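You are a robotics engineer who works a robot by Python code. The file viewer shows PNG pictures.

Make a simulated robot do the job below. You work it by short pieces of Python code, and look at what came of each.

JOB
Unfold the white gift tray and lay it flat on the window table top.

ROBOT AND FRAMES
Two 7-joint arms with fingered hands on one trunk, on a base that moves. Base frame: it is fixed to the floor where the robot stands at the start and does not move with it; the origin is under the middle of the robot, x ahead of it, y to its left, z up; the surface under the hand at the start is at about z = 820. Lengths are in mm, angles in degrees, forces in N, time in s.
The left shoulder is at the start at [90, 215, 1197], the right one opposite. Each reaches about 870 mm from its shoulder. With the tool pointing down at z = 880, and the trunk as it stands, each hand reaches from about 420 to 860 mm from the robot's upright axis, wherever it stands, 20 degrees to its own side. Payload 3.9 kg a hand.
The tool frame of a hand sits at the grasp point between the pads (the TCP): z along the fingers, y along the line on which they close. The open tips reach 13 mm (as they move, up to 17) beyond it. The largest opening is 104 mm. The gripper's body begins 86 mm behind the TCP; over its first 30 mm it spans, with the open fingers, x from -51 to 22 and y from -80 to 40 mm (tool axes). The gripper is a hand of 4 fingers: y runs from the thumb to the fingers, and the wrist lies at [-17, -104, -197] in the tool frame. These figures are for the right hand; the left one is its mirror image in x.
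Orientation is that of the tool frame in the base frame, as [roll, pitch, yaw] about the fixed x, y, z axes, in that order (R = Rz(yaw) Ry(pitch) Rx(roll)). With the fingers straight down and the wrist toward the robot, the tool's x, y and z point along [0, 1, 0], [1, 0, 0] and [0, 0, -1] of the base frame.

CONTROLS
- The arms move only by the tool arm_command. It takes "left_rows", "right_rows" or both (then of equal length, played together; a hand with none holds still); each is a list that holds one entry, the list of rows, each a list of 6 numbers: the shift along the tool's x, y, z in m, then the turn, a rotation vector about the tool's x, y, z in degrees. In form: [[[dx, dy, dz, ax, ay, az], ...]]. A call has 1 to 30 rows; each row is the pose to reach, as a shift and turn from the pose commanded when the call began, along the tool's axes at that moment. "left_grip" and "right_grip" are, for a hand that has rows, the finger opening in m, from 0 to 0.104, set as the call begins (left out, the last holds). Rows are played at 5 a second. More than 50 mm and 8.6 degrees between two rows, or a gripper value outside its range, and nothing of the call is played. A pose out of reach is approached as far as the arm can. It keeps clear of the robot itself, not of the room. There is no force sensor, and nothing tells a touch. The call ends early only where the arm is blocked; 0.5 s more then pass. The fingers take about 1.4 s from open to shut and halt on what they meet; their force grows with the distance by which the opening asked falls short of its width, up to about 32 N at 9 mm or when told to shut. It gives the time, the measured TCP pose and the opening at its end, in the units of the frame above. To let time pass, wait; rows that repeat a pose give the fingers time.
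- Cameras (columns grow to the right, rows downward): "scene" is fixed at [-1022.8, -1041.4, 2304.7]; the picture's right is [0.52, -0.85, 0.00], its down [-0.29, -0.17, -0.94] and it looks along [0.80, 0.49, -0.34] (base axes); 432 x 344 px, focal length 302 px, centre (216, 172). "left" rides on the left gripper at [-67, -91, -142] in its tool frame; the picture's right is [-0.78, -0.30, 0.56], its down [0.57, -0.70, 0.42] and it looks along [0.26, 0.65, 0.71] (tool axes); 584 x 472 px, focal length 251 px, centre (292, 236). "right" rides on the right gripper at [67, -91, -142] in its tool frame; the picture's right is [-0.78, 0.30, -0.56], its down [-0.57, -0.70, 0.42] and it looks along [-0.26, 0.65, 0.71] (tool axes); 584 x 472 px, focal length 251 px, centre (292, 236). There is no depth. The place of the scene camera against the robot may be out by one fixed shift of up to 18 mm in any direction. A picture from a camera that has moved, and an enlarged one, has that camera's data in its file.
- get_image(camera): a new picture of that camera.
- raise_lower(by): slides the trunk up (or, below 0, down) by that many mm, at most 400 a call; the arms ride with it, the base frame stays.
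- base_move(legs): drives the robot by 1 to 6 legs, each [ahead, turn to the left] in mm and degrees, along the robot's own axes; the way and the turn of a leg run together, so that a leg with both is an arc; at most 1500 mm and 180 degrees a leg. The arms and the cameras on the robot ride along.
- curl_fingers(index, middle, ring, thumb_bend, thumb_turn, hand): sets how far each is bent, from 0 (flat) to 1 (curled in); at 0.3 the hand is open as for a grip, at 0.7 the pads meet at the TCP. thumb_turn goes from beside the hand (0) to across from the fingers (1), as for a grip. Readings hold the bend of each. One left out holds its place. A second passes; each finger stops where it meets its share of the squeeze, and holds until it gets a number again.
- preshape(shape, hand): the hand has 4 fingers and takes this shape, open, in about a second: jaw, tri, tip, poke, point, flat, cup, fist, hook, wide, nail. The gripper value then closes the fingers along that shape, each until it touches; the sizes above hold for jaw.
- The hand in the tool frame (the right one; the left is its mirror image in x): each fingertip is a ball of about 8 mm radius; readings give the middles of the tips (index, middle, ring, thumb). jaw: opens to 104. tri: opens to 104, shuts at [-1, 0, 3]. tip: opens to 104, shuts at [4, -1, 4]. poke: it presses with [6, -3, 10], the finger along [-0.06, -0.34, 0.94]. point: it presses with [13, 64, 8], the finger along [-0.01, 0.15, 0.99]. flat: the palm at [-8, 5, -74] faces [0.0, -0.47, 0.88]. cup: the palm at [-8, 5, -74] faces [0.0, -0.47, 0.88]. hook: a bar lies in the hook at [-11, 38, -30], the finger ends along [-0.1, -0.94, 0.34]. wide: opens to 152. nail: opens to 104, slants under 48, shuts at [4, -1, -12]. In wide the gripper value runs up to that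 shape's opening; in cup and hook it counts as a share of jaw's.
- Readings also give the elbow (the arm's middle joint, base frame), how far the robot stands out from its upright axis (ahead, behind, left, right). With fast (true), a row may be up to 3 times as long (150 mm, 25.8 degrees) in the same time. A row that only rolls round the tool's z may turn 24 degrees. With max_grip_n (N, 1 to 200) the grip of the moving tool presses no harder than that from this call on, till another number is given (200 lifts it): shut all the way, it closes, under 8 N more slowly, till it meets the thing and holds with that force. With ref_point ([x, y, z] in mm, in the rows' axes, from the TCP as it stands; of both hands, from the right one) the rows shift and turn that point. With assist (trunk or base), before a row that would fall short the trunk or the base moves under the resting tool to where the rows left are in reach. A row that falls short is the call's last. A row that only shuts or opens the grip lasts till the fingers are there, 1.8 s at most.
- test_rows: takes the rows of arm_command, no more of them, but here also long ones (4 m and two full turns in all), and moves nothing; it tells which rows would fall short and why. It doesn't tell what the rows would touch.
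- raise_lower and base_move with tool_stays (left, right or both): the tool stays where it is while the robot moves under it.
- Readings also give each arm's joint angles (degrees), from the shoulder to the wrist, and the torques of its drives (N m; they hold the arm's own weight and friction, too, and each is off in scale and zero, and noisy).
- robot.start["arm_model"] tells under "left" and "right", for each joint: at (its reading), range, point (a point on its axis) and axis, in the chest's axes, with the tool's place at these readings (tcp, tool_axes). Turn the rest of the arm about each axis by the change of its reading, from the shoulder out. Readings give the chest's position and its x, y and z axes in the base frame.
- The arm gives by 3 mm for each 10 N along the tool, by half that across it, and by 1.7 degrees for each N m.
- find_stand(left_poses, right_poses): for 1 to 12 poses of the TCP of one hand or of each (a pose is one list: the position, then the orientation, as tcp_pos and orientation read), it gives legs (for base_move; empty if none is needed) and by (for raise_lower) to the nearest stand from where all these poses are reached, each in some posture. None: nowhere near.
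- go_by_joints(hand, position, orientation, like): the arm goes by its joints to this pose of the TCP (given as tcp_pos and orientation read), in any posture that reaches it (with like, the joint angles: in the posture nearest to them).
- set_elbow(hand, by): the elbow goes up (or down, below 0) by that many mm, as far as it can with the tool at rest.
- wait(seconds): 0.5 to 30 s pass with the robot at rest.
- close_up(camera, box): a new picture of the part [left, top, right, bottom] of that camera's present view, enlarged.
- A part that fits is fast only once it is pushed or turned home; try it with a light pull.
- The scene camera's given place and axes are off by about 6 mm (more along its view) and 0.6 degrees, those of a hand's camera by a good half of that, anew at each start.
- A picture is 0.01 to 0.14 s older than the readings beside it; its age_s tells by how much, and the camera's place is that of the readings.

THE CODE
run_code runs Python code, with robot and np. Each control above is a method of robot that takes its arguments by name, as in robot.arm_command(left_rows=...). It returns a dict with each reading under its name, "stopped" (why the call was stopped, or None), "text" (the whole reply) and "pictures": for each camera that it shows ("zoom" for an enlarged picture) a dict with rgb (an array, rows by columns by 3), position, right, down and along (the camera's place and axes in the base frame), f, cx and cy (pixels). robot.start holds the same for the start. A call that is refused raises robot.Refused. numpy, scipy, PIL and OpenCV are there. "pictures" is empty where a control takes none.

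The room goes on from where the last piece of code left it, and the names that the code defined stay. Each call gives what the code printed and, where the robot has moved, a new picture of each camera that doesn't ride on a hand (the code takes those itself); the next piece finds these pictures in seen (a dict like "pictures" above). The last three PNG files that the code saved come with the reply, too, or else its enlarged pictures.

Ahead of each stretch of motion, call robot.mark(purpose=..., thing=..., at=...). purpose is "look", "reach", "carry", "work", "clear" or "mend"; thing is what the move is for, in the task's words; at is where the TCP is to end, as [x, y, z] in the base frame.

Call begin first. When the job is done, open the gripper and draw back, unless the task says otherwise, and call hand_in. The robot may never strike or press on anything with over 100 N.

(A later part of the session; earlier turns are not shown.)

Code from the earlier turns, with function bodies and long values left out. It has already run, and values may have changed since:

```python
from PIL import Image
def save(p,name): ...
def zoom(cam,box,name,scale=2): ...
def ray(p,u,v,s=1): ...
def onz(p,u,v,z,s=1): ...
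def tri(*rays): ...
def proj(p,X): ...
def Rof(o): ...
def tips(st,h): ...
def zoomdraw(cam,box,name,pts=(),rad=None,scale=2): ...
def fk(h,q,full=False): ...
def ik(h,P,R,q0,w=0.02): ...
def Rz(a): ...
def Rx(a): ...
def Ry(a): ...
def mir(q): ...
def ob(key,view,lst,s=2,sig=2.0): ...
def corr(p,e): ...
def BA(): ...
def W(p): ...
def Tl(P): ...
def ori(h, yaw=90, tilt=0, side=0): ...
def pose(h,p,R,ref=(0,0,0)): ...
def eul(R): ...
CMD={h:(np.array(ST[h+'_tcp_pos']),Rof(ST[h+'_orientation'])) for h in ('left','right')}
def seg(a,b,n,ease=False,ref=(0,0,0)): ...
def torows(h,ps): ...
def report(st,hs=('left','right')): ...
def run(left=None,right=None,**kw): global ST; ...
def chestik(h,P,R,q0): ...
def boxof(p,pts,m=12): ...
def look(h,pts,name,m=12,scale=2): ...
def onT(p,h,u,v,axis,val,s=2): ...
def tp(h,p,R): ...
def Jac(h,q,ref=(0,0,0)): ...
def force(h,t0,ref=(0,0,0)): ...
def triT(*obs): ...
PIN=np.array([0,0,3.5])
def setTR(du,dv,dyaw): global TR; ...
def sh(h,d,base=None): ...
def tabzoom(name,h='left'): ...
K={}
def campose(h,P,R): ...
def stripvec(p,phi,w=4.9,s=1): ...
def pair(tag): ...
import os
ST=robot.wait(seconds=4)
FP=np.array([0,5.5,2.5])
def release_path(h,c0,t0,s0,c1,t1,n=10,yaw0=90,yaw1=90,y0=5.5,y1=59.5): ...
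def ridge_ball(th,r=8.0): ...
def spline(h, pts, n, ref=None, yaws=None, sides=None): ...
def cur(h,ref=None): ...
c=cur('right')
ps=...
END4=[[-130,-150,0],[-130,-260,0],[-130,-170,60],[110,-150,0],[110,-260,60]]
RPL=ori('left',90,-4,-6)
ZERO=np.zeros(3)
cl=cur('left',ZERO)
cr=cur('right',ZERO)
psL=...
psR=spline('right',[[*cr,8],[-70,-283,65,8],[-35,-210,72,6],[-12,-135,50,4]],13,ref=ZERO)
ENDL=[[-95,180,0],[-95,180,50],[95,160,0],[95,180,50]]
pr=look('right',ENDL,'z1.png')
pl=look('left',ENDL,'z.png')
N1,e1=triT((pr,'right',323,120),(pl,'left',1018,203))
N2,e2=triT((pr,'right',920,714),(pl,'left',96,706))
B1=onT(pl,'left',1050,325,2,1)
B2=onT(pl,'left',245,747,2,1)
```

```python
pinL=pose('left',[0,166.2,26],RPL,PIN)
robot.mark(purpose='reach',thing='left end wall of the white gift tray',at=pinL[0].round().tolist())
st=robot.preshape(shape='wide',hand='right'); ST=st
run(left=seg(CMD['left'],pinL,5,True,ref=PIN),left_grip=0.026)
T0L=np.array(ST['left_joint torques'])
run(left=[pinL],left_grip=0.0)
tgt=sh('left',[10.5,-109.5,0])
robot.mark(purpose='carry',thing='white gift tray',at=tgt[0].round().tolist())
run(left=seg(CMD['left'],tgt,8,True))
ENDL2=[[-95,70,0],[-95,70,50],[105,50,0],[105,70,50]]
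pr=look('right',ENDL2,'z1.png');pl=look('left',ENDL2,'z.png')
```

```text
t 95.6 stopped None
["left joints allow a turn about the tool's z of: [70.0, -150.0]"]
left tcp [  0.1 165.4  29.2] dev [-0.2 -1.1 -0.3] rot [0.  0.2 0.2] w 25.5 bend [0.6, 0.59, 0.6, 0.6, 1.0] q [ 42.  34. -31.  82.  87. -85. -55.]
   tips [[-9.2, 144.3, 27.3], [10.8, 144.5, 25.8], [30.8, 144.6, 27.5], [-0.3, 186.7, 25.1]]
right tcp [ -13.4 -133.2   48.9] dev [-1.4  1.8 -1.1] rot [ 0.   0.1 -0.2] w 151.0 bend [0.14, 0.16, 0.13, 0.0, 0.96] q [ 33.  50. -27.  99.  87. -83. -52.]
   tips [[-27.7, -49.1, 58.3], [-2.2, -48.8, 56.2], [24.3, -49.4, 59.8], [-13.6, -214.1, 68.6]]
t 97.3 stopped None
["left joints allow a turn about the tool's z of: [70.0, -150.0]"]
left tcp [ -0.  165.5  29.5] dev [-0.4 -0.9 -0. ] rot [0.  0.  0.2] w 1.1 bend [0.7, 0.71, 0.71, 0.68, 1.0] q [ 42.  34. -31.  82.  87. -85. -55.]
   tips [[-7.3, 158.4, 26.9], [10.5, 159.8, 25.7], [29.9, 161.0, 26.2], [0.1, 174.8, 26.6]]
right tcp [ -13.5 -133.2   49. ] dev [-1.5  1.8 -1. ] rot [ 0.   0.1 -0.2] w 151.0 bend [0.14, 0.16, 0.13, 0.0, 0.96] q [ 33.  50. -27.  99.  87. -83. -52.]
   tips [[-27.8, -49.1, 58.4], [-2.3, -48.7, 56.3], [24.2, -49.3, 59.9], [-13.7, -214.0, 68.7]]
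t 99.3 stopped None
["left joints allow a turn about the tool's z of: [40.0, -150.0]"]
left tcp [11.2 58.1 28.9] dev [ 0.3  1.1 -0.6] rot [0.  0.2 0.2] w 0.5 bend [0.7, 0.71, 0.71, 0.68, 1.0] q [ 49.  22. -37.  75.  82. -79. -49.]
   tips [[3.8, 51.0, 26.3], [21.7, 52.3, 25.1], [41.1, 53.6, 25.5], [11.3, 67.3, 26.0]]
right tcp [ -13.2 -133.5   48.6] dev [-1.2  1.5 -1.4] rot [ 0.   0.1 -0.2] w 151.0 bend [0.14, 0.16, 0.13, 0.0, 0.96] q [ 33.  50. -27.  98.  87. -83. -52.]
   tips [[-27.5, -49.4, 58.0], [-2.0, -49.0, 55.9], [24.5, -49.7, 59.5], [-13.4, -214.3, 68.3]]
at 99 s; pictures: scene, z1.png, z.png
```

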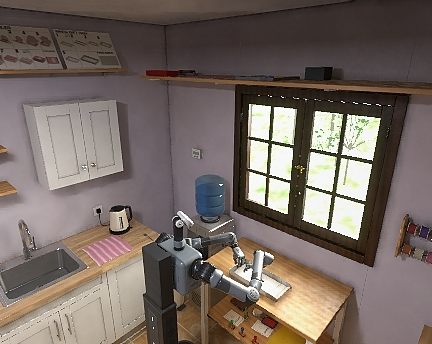

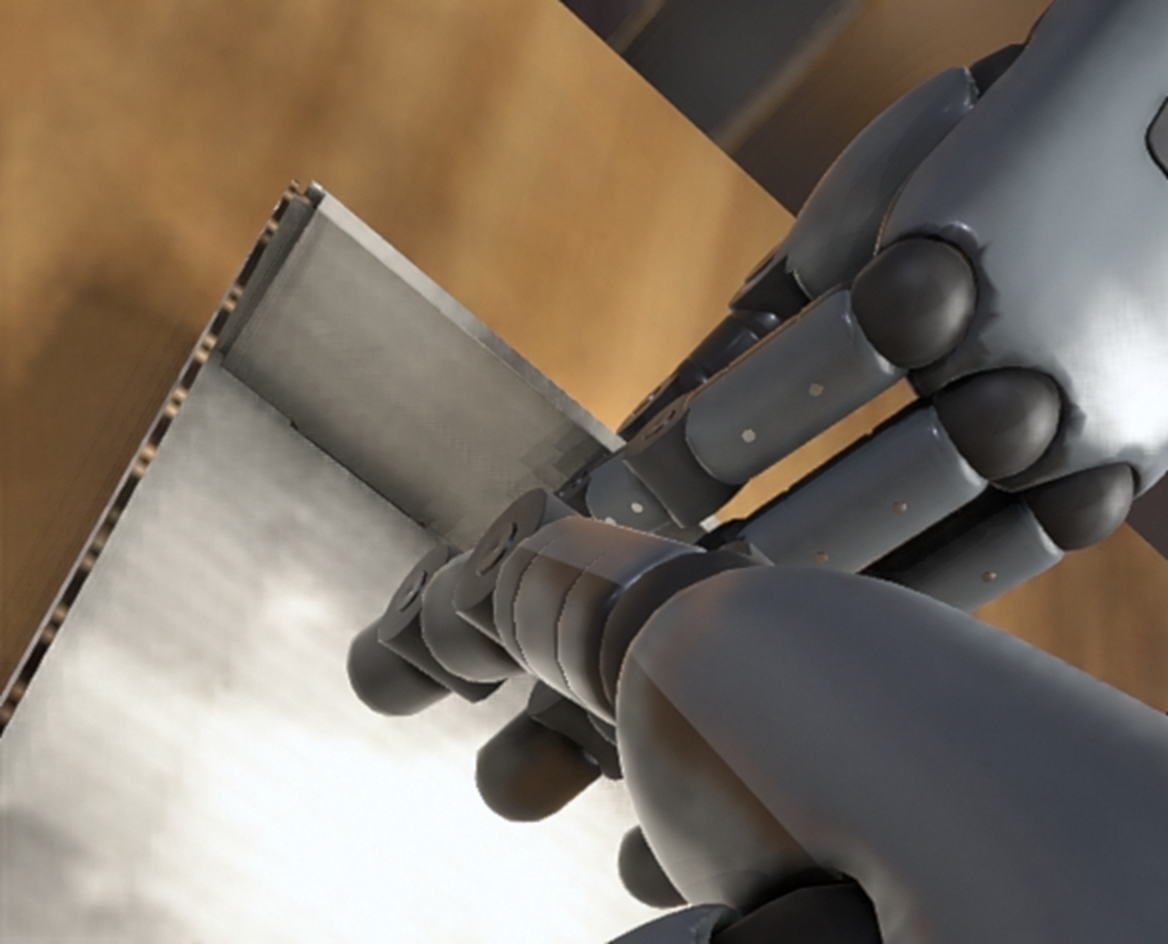

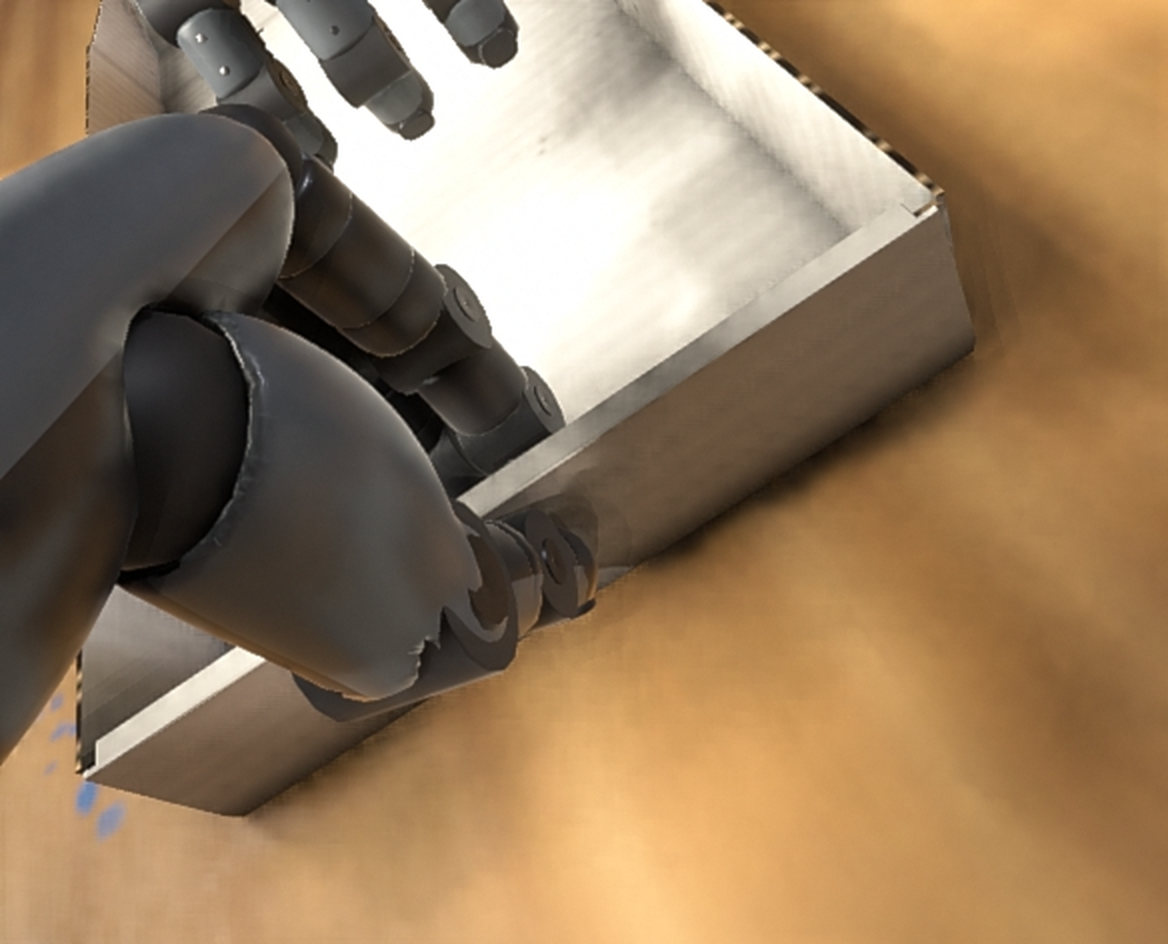

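```python
print(triT((pr,'right',315,180),(pl,'left',942,208)))
for z in(1,-2):
    B1=onT(pl,'left',974,349,2,z);B2=onT(pl,'left',243,816,2,z);print(B1,B2,np.linalg.norm(B2-B1),np.degrees(np.arctan2(*(B2-B1)[[1,0]])))
for z in(42,44):
    B1=onT(pl,'left',942,208,2,z);B2=onT(pl,'left',84,776,2,z);print(B1,B2,np.linalg.norm(B2-B1),np.degrees(np.arctan2(*(B2-B1)[[1,0]])))
```

```text
(array([-77.34,  55.86,  44.67]), [1.2, 1.2])
[-75.15  54.37   1.  ] [104.93  66.99   1.  ] 180.52217385970047 4.009339516238907
[-75.8   52.56  -2.  ] [107.47  65.41  -2.  ] 183.71934037655072 4.009339516238909
[-76.92  53.79  42.  ] [107.2   65.91  42.  ] 184.51145007913794 3.765794809001308
[-76.32  55.39  44.  ] [104.93  67.32  44.  ] 181.63720549716996 3.765794809001303
at 99 s; pictures: none, as the robot has not moved
```

```python
setTR(26.9,-111.4,3.9)
T0R=np.array(ST['right_joint torques'])
a=pose('right',[-10,26,14],ori('right',90,4)); b=pose('right',[-10,29,0],ori('right',90,4)); c=pose('right',[-12,19,-24],ori('right',90,10,-2))
robot.mark(purpose='reach',thing='floor of the white gift tray',at=b[0].round().tolist())
print(chestik('right',*c,np.array(ST['right_joint angles'])))
run(right=seg(CMD['right'],a,5,True)+seg(a,b,2)+seg(b,c,6))
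print(force('right',T0R,[-10,85,-12]))
T0L=np.array(ST['left_joint torques'])
c0=cur('left',PIN); print(c0)
a=pose('left',c0+[0,0,12],ori('left',93.9,-6,-6),PIN); b=pose('left',c0+[0,0,21],ori('left',93.9,-16,-6),PIN)
robot.mark(purpose='work',thing='inner wall at the left end of the white gift tray',at=b[0].round().tolist())
run(left=seg(CMD['left'],a,4,ref=PIN)+seg(a,b,8,ref=PIN))
print(force('right',T0R,[-10,85,-12]),force('left',T0L))
def pairL(tag):
    K['c'+tag]=look('right',[[-95,174,44],[-80,164,35]],'c.png',m=4);K['t'+tag]=look('right',[[-92,170,0],[-55,162,8]],'t.png',m=4)
    a=Image.open('c.png').crop((284,150,884,750)).resize((800,800),Image.LANCZOS);b=Image.open('t.png').crop((0,100,844,944)).resize((800,800))
    im=Image.new('RGB',(1600,800));im.paste(a,(0,0));im.paste(b,(800,0));im.save('z2.png'); os.remove('c.png'); os.remove('t.png')
pairL('a')
ENDL=[[-95,175,0],[-95,175,50],[30,150,0],[30,175,70]]
pr=look('right',ENDL,'z1.png');pl=look('left',ENDL,'z.png')
```

```text
{'c': array([ 702.78, -358.8 ,  818.73]), 'yaw': np.float64(-14.00281963951459)}
(array([ 39.09,  40.77, -38.94,  87.07,  76.47, -77.66, -56.41]), np.float64(0.003183387697079664))
t 102.4 stopped None
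["right joints allow a turn about the tool's z of: [170.0, -110.0]"]
left tcp [ -4.9 170.4  28.8] dev [-0.4  1.3 -0.7] rot [ 0.1 -0.3  0.4] w 0.0 bend [0.7, 0.71, 0.71, 0.68, 1.0] q [ 49.  22. -37.  74.  81. -79. -49.]
   tips [[-12.7, 163.7, 26.2], [5.2, 164.0, 25.1], [24.6, 163.9, 25.7], [-3.4, 179.8, 26.6]]
right tcp [-11.   23.8  -3. ] dev [ 1.   4.8 21. ] rot [ 6.6 -1.4  0.4] w 151.0 bend [0.11, 0.12, 0.13, 0.0, 0.96] q [ 38.  41. -34.  88.  81. -78. -60.]
   tips [[-26.9, 110.8, 8.0], [-0.5, 113.5, 9.3], [25.1, 107.9, 11.0], [-11.4, -57.3, 15.8]]
(array([  5.81,   9.66, -39.17]), array([ 3.55,  0.59, -4.98,  2.84, -1.41, -0.27, -0.24]))
[ -4.93 168.83  26.  ]
t 105.3 stopped None
["left joints allow a turn about the tool's z of: [50.0, -150.0]"]
left tcp [ -6.3 172.1  36.5] dev [ -1.8   2.3 -13.9] rot [1.  0.4 0.3] w 0.0 bend [0.69, 0.7, 0.71, 0.68, 1.0] q [ 46.  23. -31.  75.  89. -78. -55.]
   tips [[-14.1, 165.1, 35.4], [2.9, 164.8, 33.3], [23.2, 165.0, 33.9], [-4.5, 181.6, 31.3]]
right tcp [-11.2  28.   -0.9] dev [ 0.8  9.  23.1] rot [ 7.4 -1.1  1.2] w 150.7 bend [0.15, 0.14, 0.13, 0.0, 0.96] q [ 38.  41. -34.  88.  82. -78. -60.]
   tips [[-28.8, 110.4, 7.6], [-2.6, 115.4, 10.7], [23.7, 112.5, 14.2], [-10.4, -53.3, 16.7]]
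(array([  7.86,   2.54, -41.58]), array([ 4.59, -0.02, -5.63,  3.68, -1.96, -0.49, -0.24])) (array([ 3.97, -0.75, 23.89]), array([-0.61,  1.41, -0.17, -0.26,  0.52,  0.26, -0.17]))
at 105 s; pictures: scene, z2.png, z1.png, z.png
```

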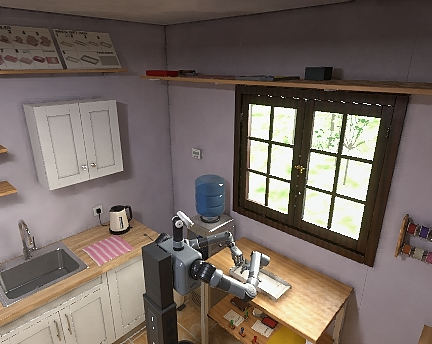

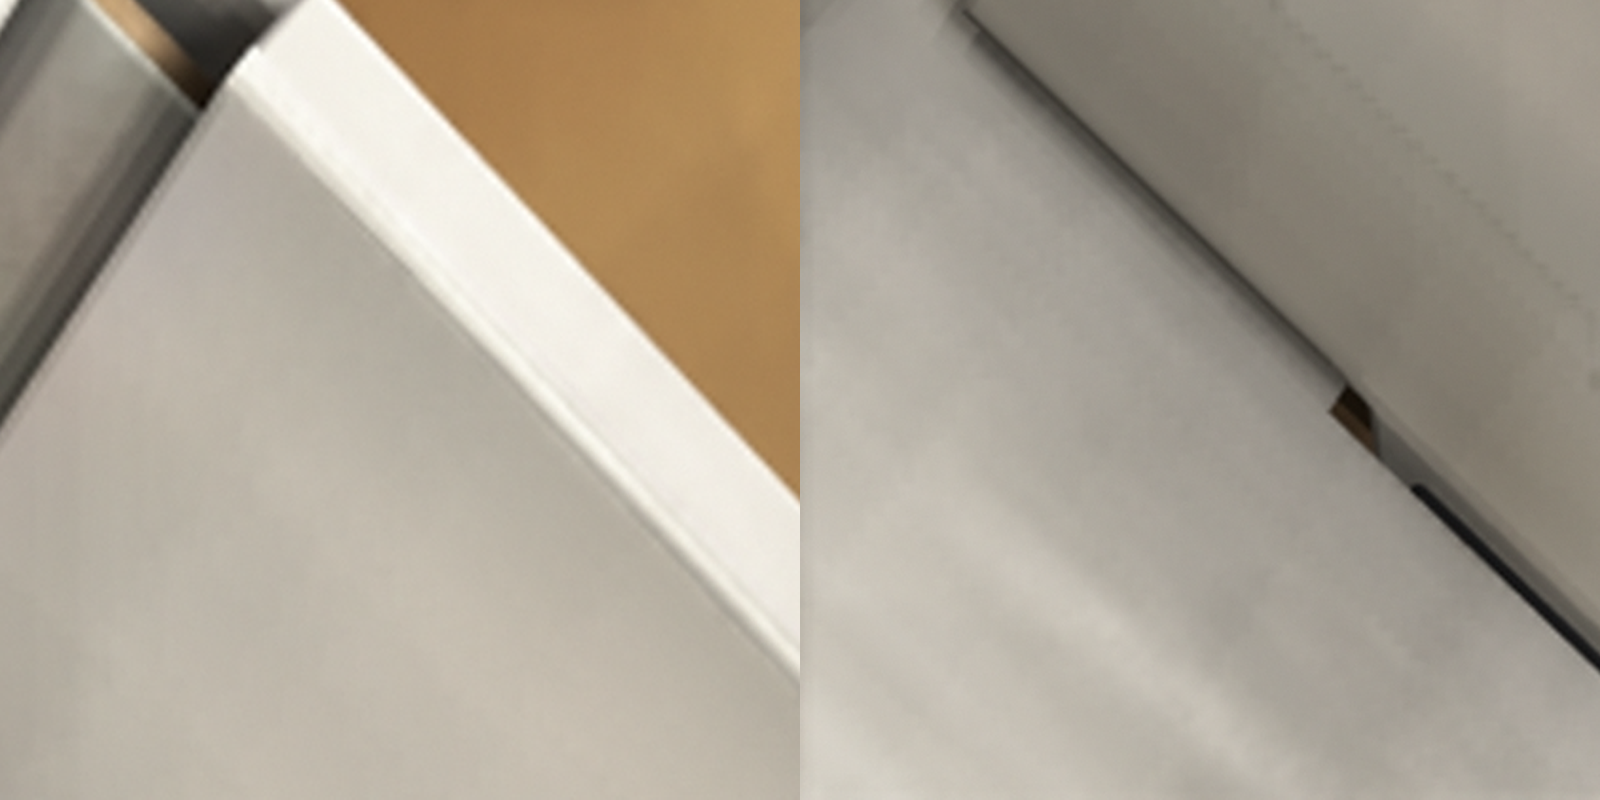

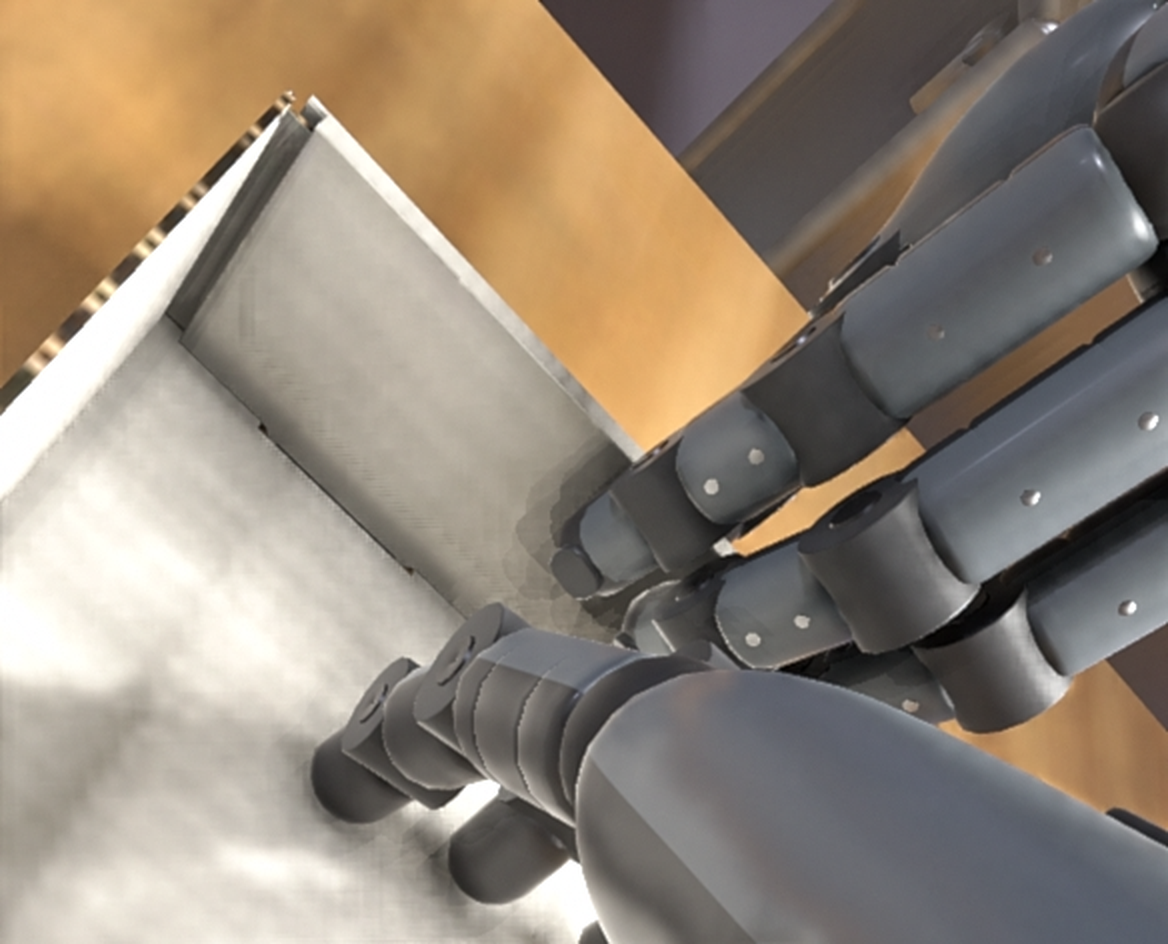

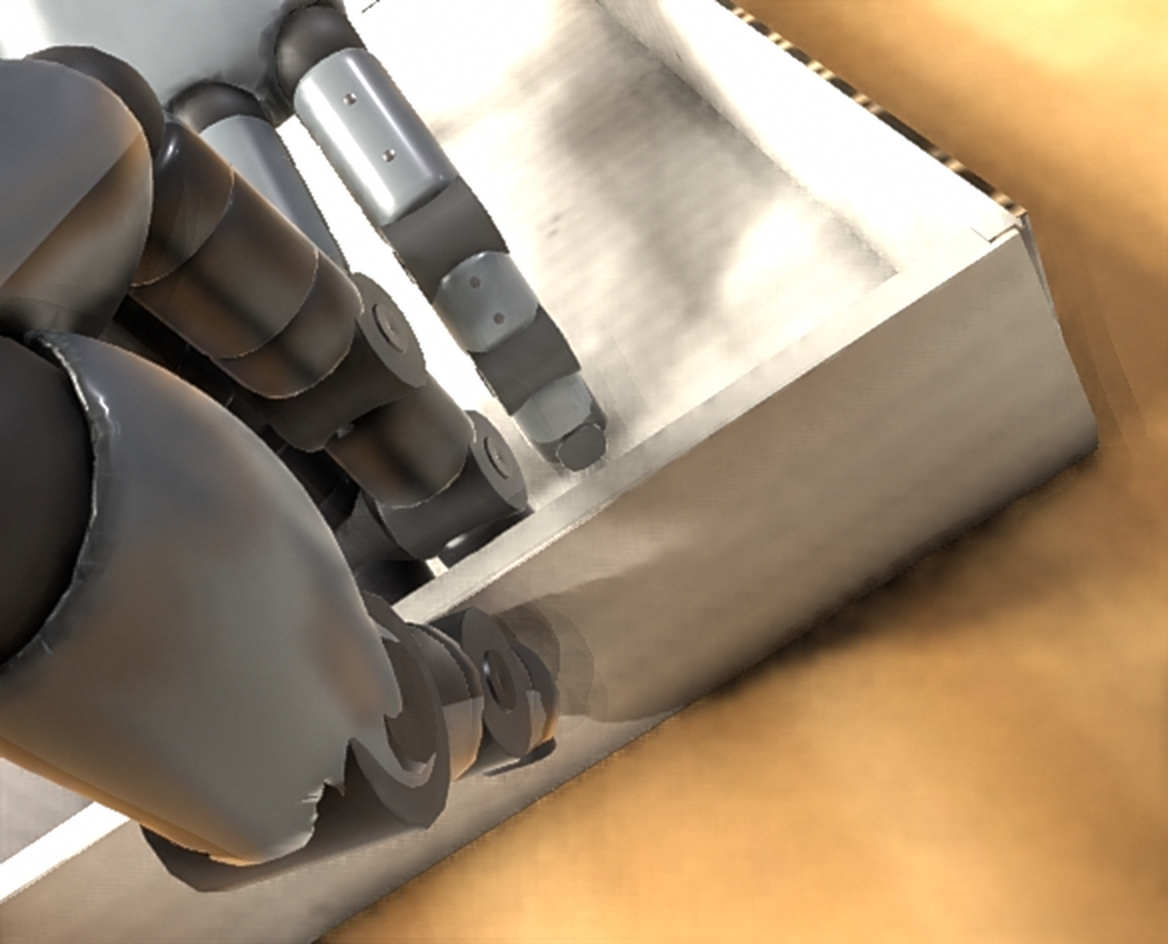

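```python
def pairL(tag):
    K['c'+tag]=look('right',[[-99,180,47],[-84,168,38]],'c.png',m=4);K['t'+tag]=look('right',[[-92,174,0],[-55,166,8]],'t.png',m=4)
    a=Image.open('c.png').crop((284,100,884,700)).resize((800,800),Image.LANCZOS);b=Image.open('t.png').crop((100,100,944,944)).resize((800,800))
    im=Image.new('RGB',(1600,800));im.paste(a,(0,0));im.paste(b,(800,0));im.save('z2.png'); os.remove('c.png'); os.remove('t.png')
c=cur('left',FP)
a=pose('left',c+[0,1,4.5],ori('left',93.9,-18,-6),FP); b=pose('left',c+[0,1.5,3.5],ori('left',93.9,-28,-6),FP)
run(left=seg(CMD['left'],a,4,ref=FP)+seg(a,b,5,ref=FP))
print(force('right',T0R,[-10,85,-12]),force('left',T0L))
pairL('b'); pl=look('left',ENDL,'z.png')
```

```text
t 107.5 stopped None
["left joints allow a turn about the tool's z of: [50.0, -160.0]"]
left tcp [ -7.9 174.1  39.7] dev [ -3.4   2.7 -12.9] rot [1.  0.4 0. ] w 0.0 bend [0.69, 0.7, 0.71, 0.68, 1.0] q [ 42.  22. -25.  72.  97. -78. -64.]
   tips [[-16.0, 165.6, 39.8], [1.2, 166.2, 38.0], [20.6, 165.3, 39.4], [-6.2, 182.3, 32.7]]
right tcp [-11.2  28.   -1.1] dev [ 0.8  9.  22.9] rot [ 7.3 -1.2  1.2] w 150.8 bend [0.14, 0.14, 0.13, 0.0, 0.96] q [ 38.  41. -34.  88.  82. -78. -60.]
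   tips [[-28.8, 110.4, 7.3], [-2.6, 115.4, 10.4], [23.6, 112.5, 13.9], [-10.4, -53.2, 16.7]]
(array([  7.81,   2.17, -41.48]), array([ 3.86,  0.33, -5.36,  3.88, -1.9 , -0.4 , -0.14])) (array([ 2.56, -0.93, 23.85]), array([ 0.26,  0.99, -0.75, -0.74,  0.49,  0.12, -0.23]))
at 108 s; pictures: scene, z2.png, z.png
```

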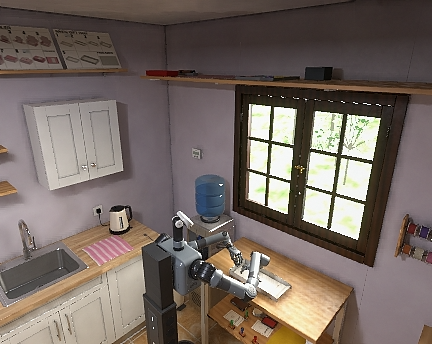

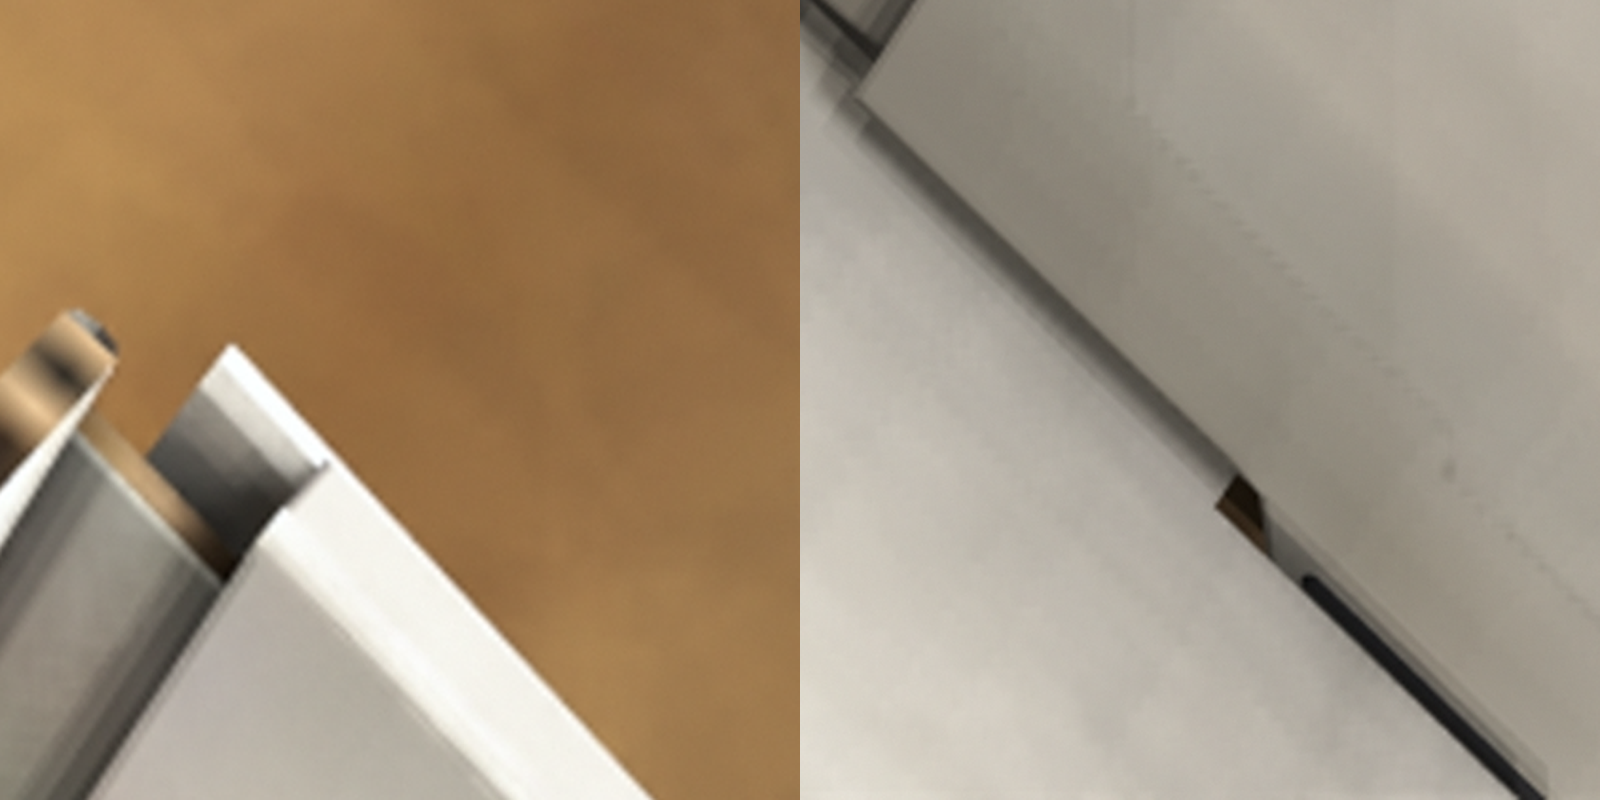

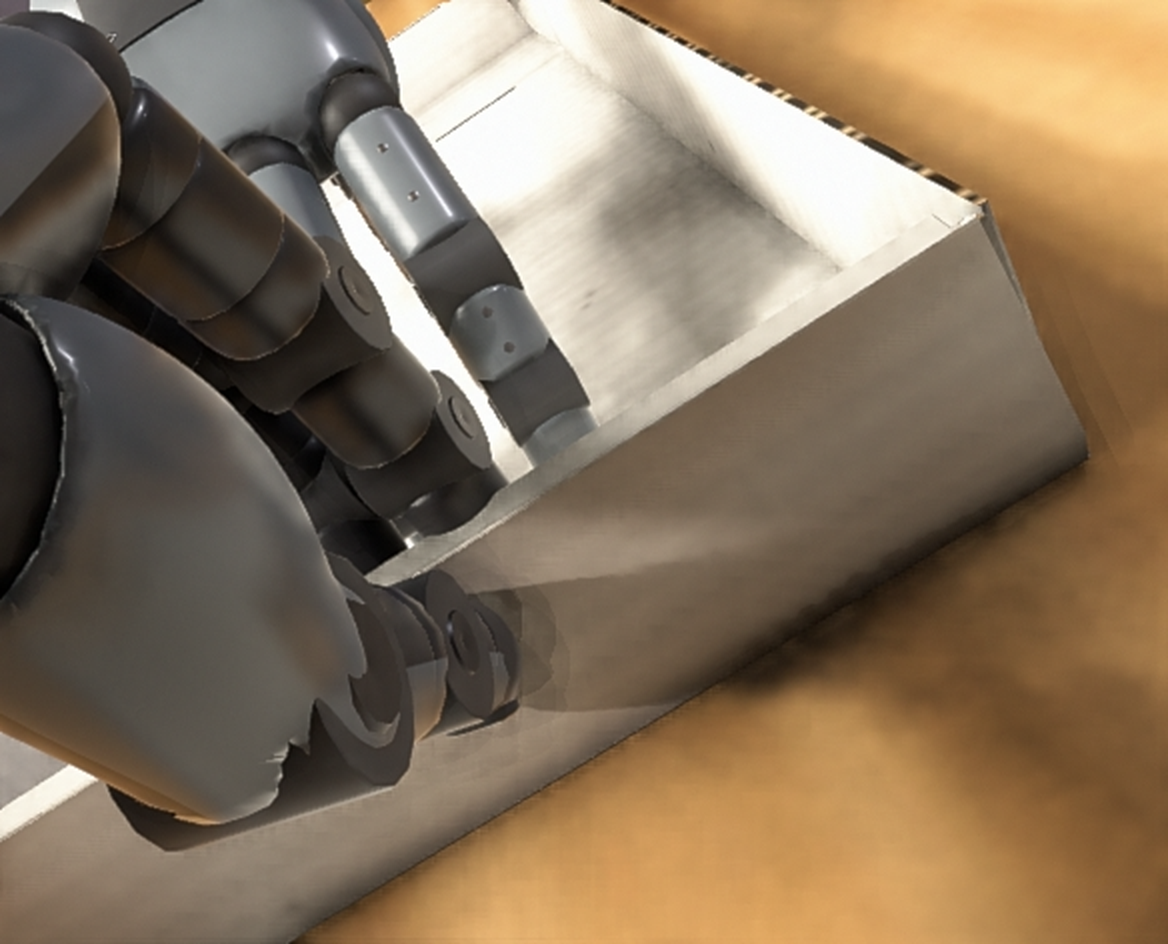

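```python
c=cur('left',FP)
b=pose('left',c+[0,0.5,0.5],ori('left',93.9,-40,-6),FP)
run(left=seg(CMD['left'],b,7,ref=FP))
print(force('right',T0R,[-10,85,-12]),force('left',T0L))
pairL('c'); pl=look('left',ENDL,'z.png')
```

```text
t 109.5 stopped None
["left joints allow a turn about the tool's z of: [40.0, -230.0]"]
left tcp [ -6.7 171.4  58.6] dev [-2.2 -0.2  6.7] rot [-0.1 -0.7  0.3] w 0.0 bend [0.72, 0.71, 0.73, 0.71, 1.0] q [ 40.  19. -18.  67. 105. -80. -73.]
   tips [[-13.7, 171.0, 57.5], [3.6, 164.4, 57.5], [22.6, 168.9, 58.0], [-3.3, 173.6, 56.1]]
right tcp [-8.5 28.4  0.7] dev [ 3.5  9.4 24.7] rot [ 6.8 -1.7  0.1] w 150.8 bend [0.14, 0.16, 0.13, 0.0, 0.96] q [ 38.  41. -34.  88.  81. -77. -59.]
   tips [[-24.0, 111.5, 9.9], [1.6, 113.0, 11.7], [27.9, 112.3, 15.2], [-9.5, -52.7, 19.2]]
(array([  1.27,   0.39, -38.74]), array([ 3.53,  0.67, -5.4 ,  3.67, -1.75, -0.29, -0.27])) (array([ 5.63, -0.59, -5.27]), array([-1.28,  1.14, -0.74,  0.32,  0.36,  0.29, -0.05]))
at 109 s; pictures: scene, z2.png, z.png
```

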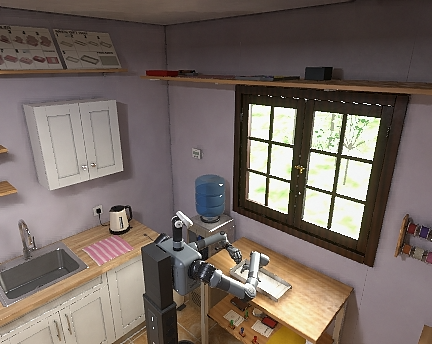

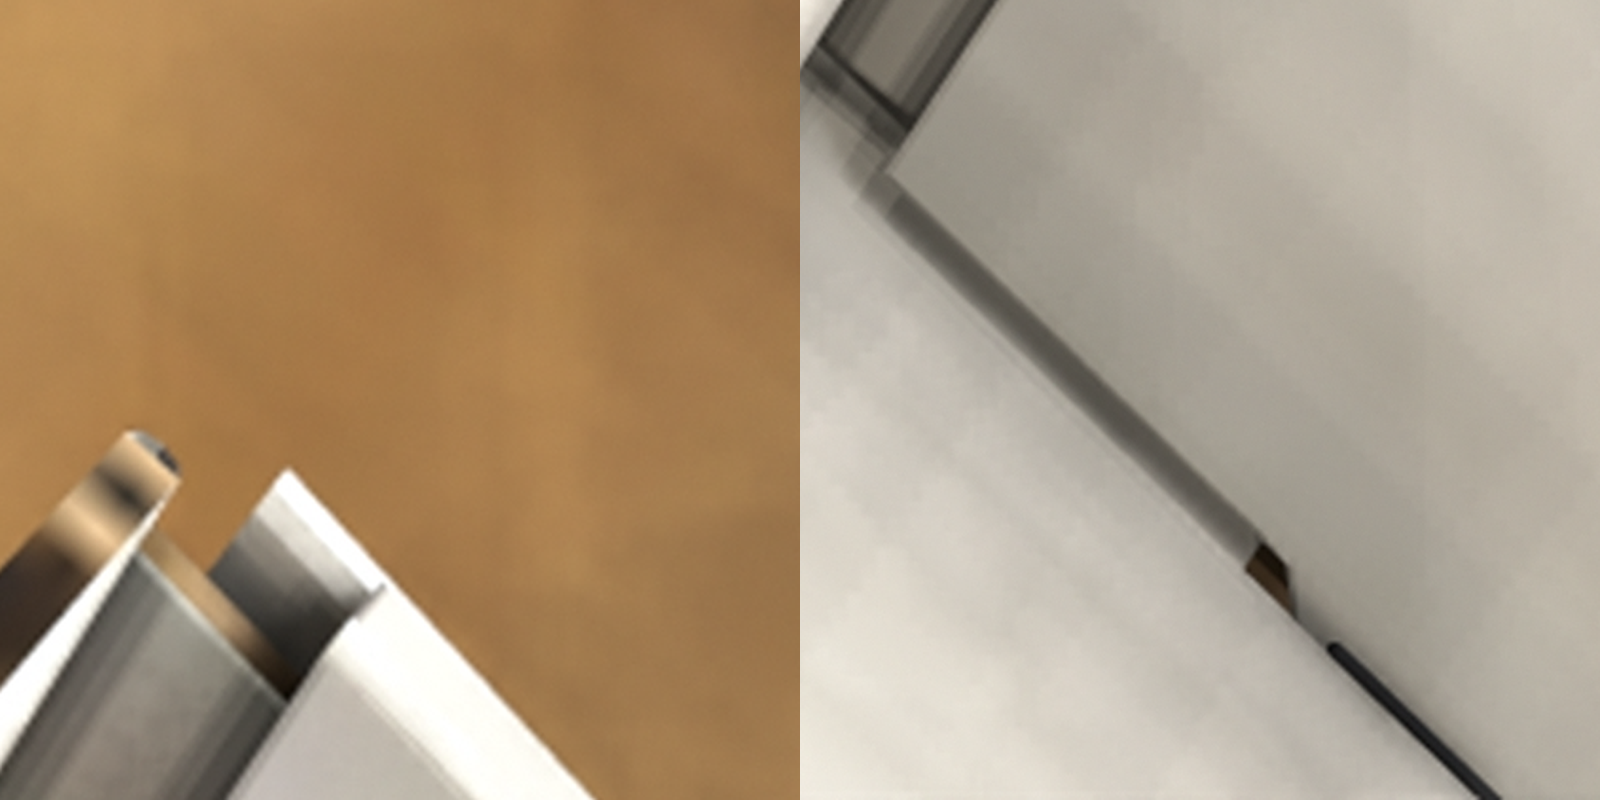

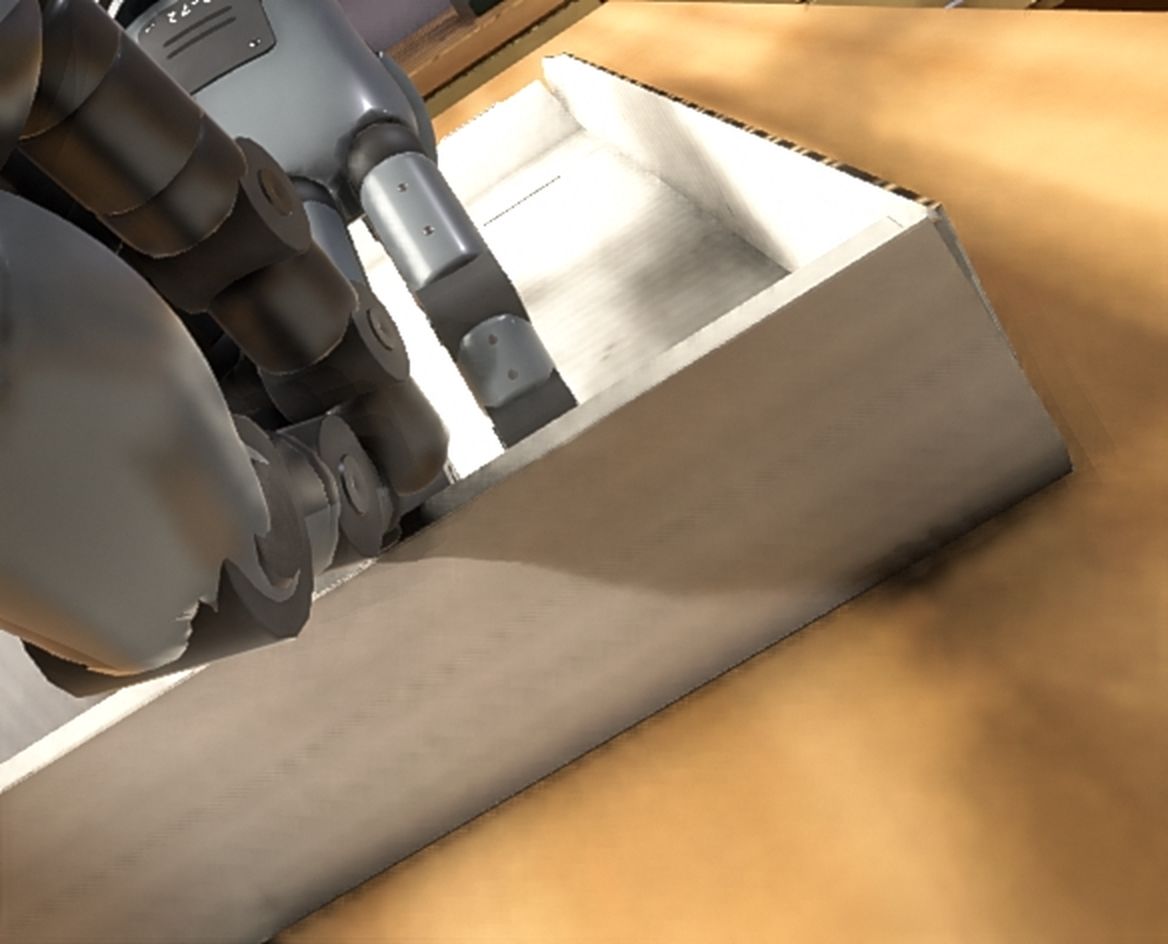

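```python
B1=onT(pl,'left',1072,468,2,-1);B2=onT(pl,'left',270,940,2,-1);print(B1,B2)
vm=float(np.clip(np.interp(0,[B1[0],B2[0]],[B1[1],B2[1]])-3,168,176)); print(vm)
pinL=pose('left',[-5,vm-1.5,30],ori('left',92,-10,-6),PIN)
robot.mark(purpose='mend',thing='inner wall at the left end of the white gift tray',at=pinL[0].round().tolist())
l0=CMD['left']; c=cur('left',PIN)
a=pose('left',[-5,vm-1,54],ori('left',93,-26,-6),PIN)
run(left=seg(l0,a,2,ref=PIN)+seg(a,pinL,5,True,ref=PIN),left_grip=0.026)
T0L=np.array(ST['left_joint torques'])
run(left=[pinL],left_grip=0.0)
c0=cur('left',PIN)
a=pose('left',c0+[0,0,11],ori('left',92,-12,-6),PIN); b=pose('left',c0+[0,0.5,17],ori('left',92,-24,-6),PIN)
robot.mark(purpose='work',thing='inner wall at the left end of the white gift tray',at=b[0].round().tolist())
run(left=seg(CMD['left'],a,4,ref=PIN)+seg(a,b,7,ref=PIN))
print(force('right',T0R,[-10,85,-12]),force('left',T0L))
pairL('d'); pl=look('left',ENDL,'z.png')
```

```text
[-90.29 169.28  -1.  ] [ 46.13 170.94  -1.  ]
168.0
t 112.1 stopped None
["left joints allow a turn about the tool's z of: [40.0, -160.0]"]
left tcp [ -4.4 166.3  35.4] dev [ 0.2 -0.8  1.9] rot [-0.1 -0.2 -0. ] w 26.6 bend [0.6, 0.6, 0.6, 0.59, 1.0] q [ 47.  22. -34.  76.  84. -77. -51.]
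   tips [[-13.9, 145.0, 35.9], [5.1, 145.4, 34.1], [25.2, 144.4, 36.0], [-4.2, 187.4, 28.9]]
right tcp [-10.3  26.1   0.3] dev [ 1.7  7.1 24.3] rot [ 6.8 -1.6 -0. ] w 150.7 bend [0.14, 0.15, 0.13, 0.0, 0.96] q [ 38.  41. -34.  88.  81. -77. -59.]
   tips [[-25.5, 110.1, 9.8], [0.5, 112.7, 11.2], [26.3, 109.9, 14.7], [-11.4, -55.0, 18.8]]
t 114.0 stopped None
["left joints allow a turn about the tool's z of: [40.0, -160.0]"]
left tcp [ -5.6 167.5  34.6] dev [-1.   0.4  1.1] rot [-0.2 -0.2 -0.1] w 0.3 bend [0.71, 0.71, 0.71, 0.66, 1.0] q [ 47.  22. -34.  75.  85. -77. -51.]
   tips [[-13.0, 162.4, 33.3], [4.7, 163.1, 30.1], [24.3, 162.0, 30.7], [-6.1, 179.8, 30.9]]
right tcp [-10.4  26.    0.4] dev [ 1.6  7.  24.4] rot [ 6.7 -1.7 -0. ] w 151.0 bend [0.15, 0.15, 0.13, 0.0, 0.96] q [ 38.  41. -34.  88.  81. -77. -59.]
   tips [[-25.0, 108.9, 10.0], [0.5, 112.6, 11.2], [26.2, 109.8, 14.7], [-11.5, -55.1, 19.0]]
t 116.6 stopped None
["left joints allow a turn about the tool's z of: [50.0, -160.0]"]
left tcp [ -3.7 167.   39. ] dev [  0.9  -1.4 -11.2] rot [ 0.6  0.3 -0.3] w 0.0 bend [0.71, 0.71, 0.71, 0.66, 1.0] q [ 43.  22. -28.  73.  94. -75. -61.]
   tips [[-11.2, 161.7, 39.1], [6.5, 161.6, 35.5], [25.6, 161.9, 36.4], [-4.0, 177.8, 32.1]]
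right tcp [-8.2 28.1  0.9] dev [ 3.8  9.1 24.9] rot [ 7.2 -1.7  0.3] w 151.0 bend [0.14, 0.15, 0.13, 0.0, 0.96] q [ 38.  41. -34.  88.  81. -77. -60.]
   tips [[-23.3, 110.8, 11.2], [2.1, 114.6, 12.5], [27.8, 112.0, 16.0], [-8.8, -53.2, 18.8]]
(array([  3.46,   4.4 , -41.41]), array([ 4.02,  0.74, -5.54,  3.14, -1.56, -0.3 , -0.3 ])) (array([-0.53, -1.75, 31.82]), array([ 0.74,  1.27, -1.56, -0.44,  0.38,  0.14, -0.09]))
at 117 s; pictures: scene, z2.png, z.png
```

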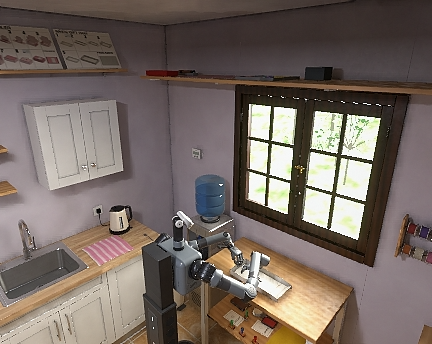

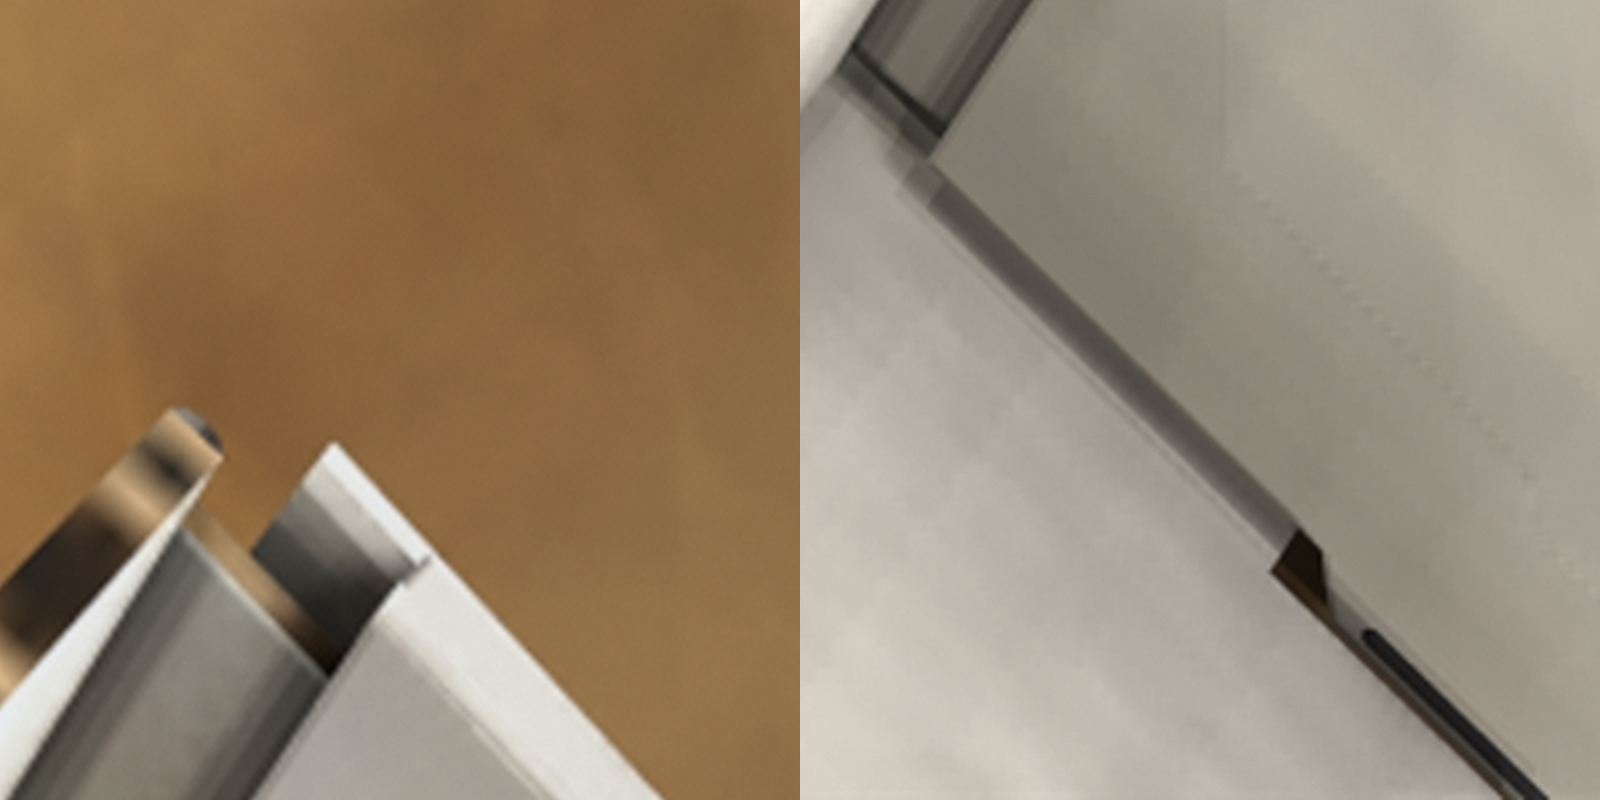

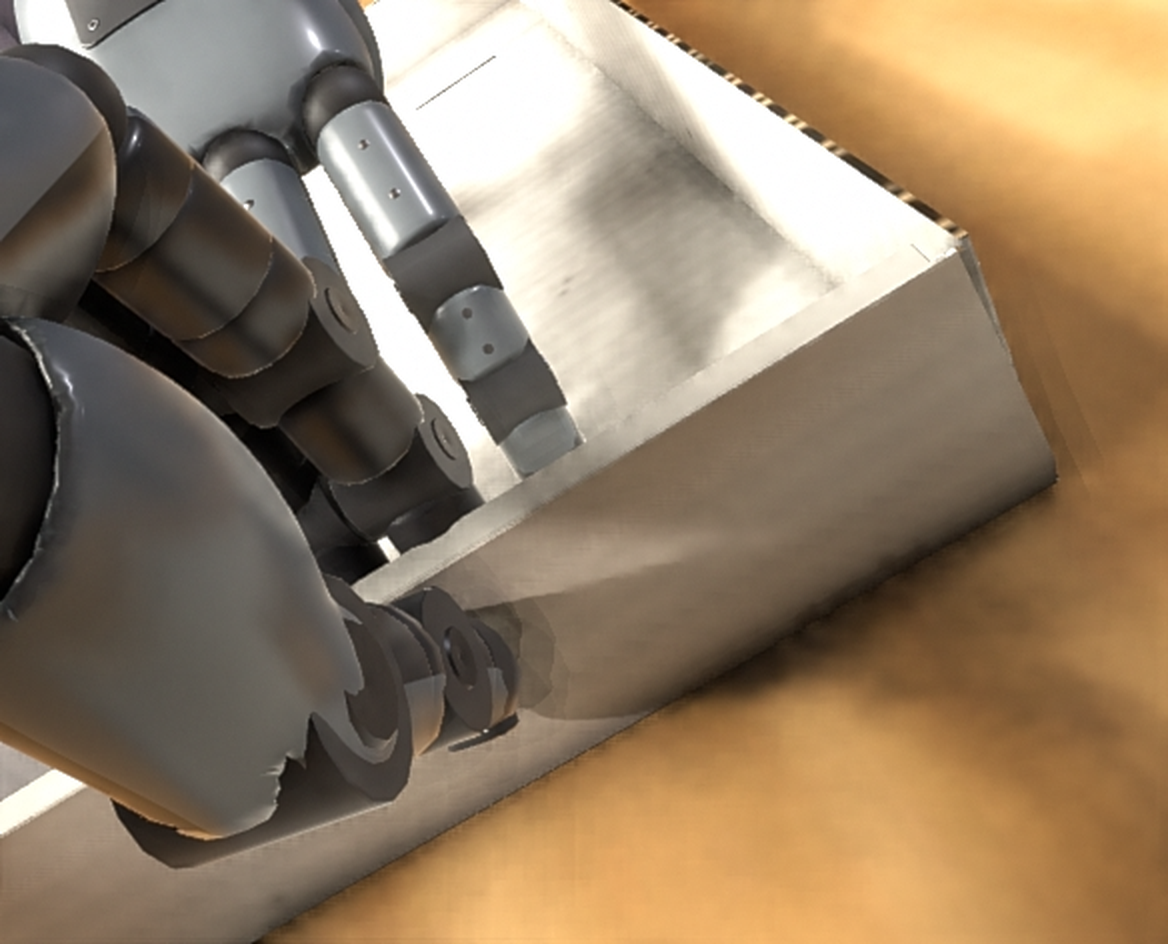

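```python
c=cur('left',FP)
b=pose('left',c+[0,1,-1],ori('left',92,-40,-6),FP)
run(left=seg(CMD['left'],b,8,ref=FP))
print(force('right',T0R,[-10,85,-12]),force('left',T0L))
pairL('e'); pr=look('right',ENDL,'z1.png'); pl=look('left',ENDL,'z.png')
```

```text
t 118.5 stopped None
["left joints allow a turn about the tool's z of: [40.0, -230.0]"]
left tcp [ -3.8 167.   42.2] dev [ 0.8 -2.1 -5.3] rot [1.1 0.  0.1] w 0.0 bend [0.71, 0.71, 0.71, 0.65, 1.0] q [ 39.  19. -19.  67. 104. -77. -73.]
   tips [[-11.5, 161.2, 42.8], [6.4, 161.0, 40.2], [25.5, 161.7, 40.8], [-3.6, 177.1, 29.8]]
right tcp [-8.5 28.1  1.1] dev [ 3.5  9.1 25.1] rot [ 7.  -1.8  0. ] w 151.0 bend [0.14, 0.15, 0.13, 0.0, 0.96] q [ 38.  41. -34.  88.  81. -77. -59.]
   tips [[-23.2, 111.0, 11.1], [2.2, 114.6, 12.4], [28.0, 111.8, 16.0], [-9.6, -53.1, 19.3]]
(array([  1.81,   3.95, -40.08]), array([ 3.77,  0.96, -5.63,  3.4 , -1.6 , -0.26, -0.21])) (array([-2.22, -3.19, 24.93]), array([-1.18,  1.98, -1.62, -0.28,  0.79,  0.39, -0.23]))
at 119 s; pictures: scene, z2.png, z1.png, z.png
```

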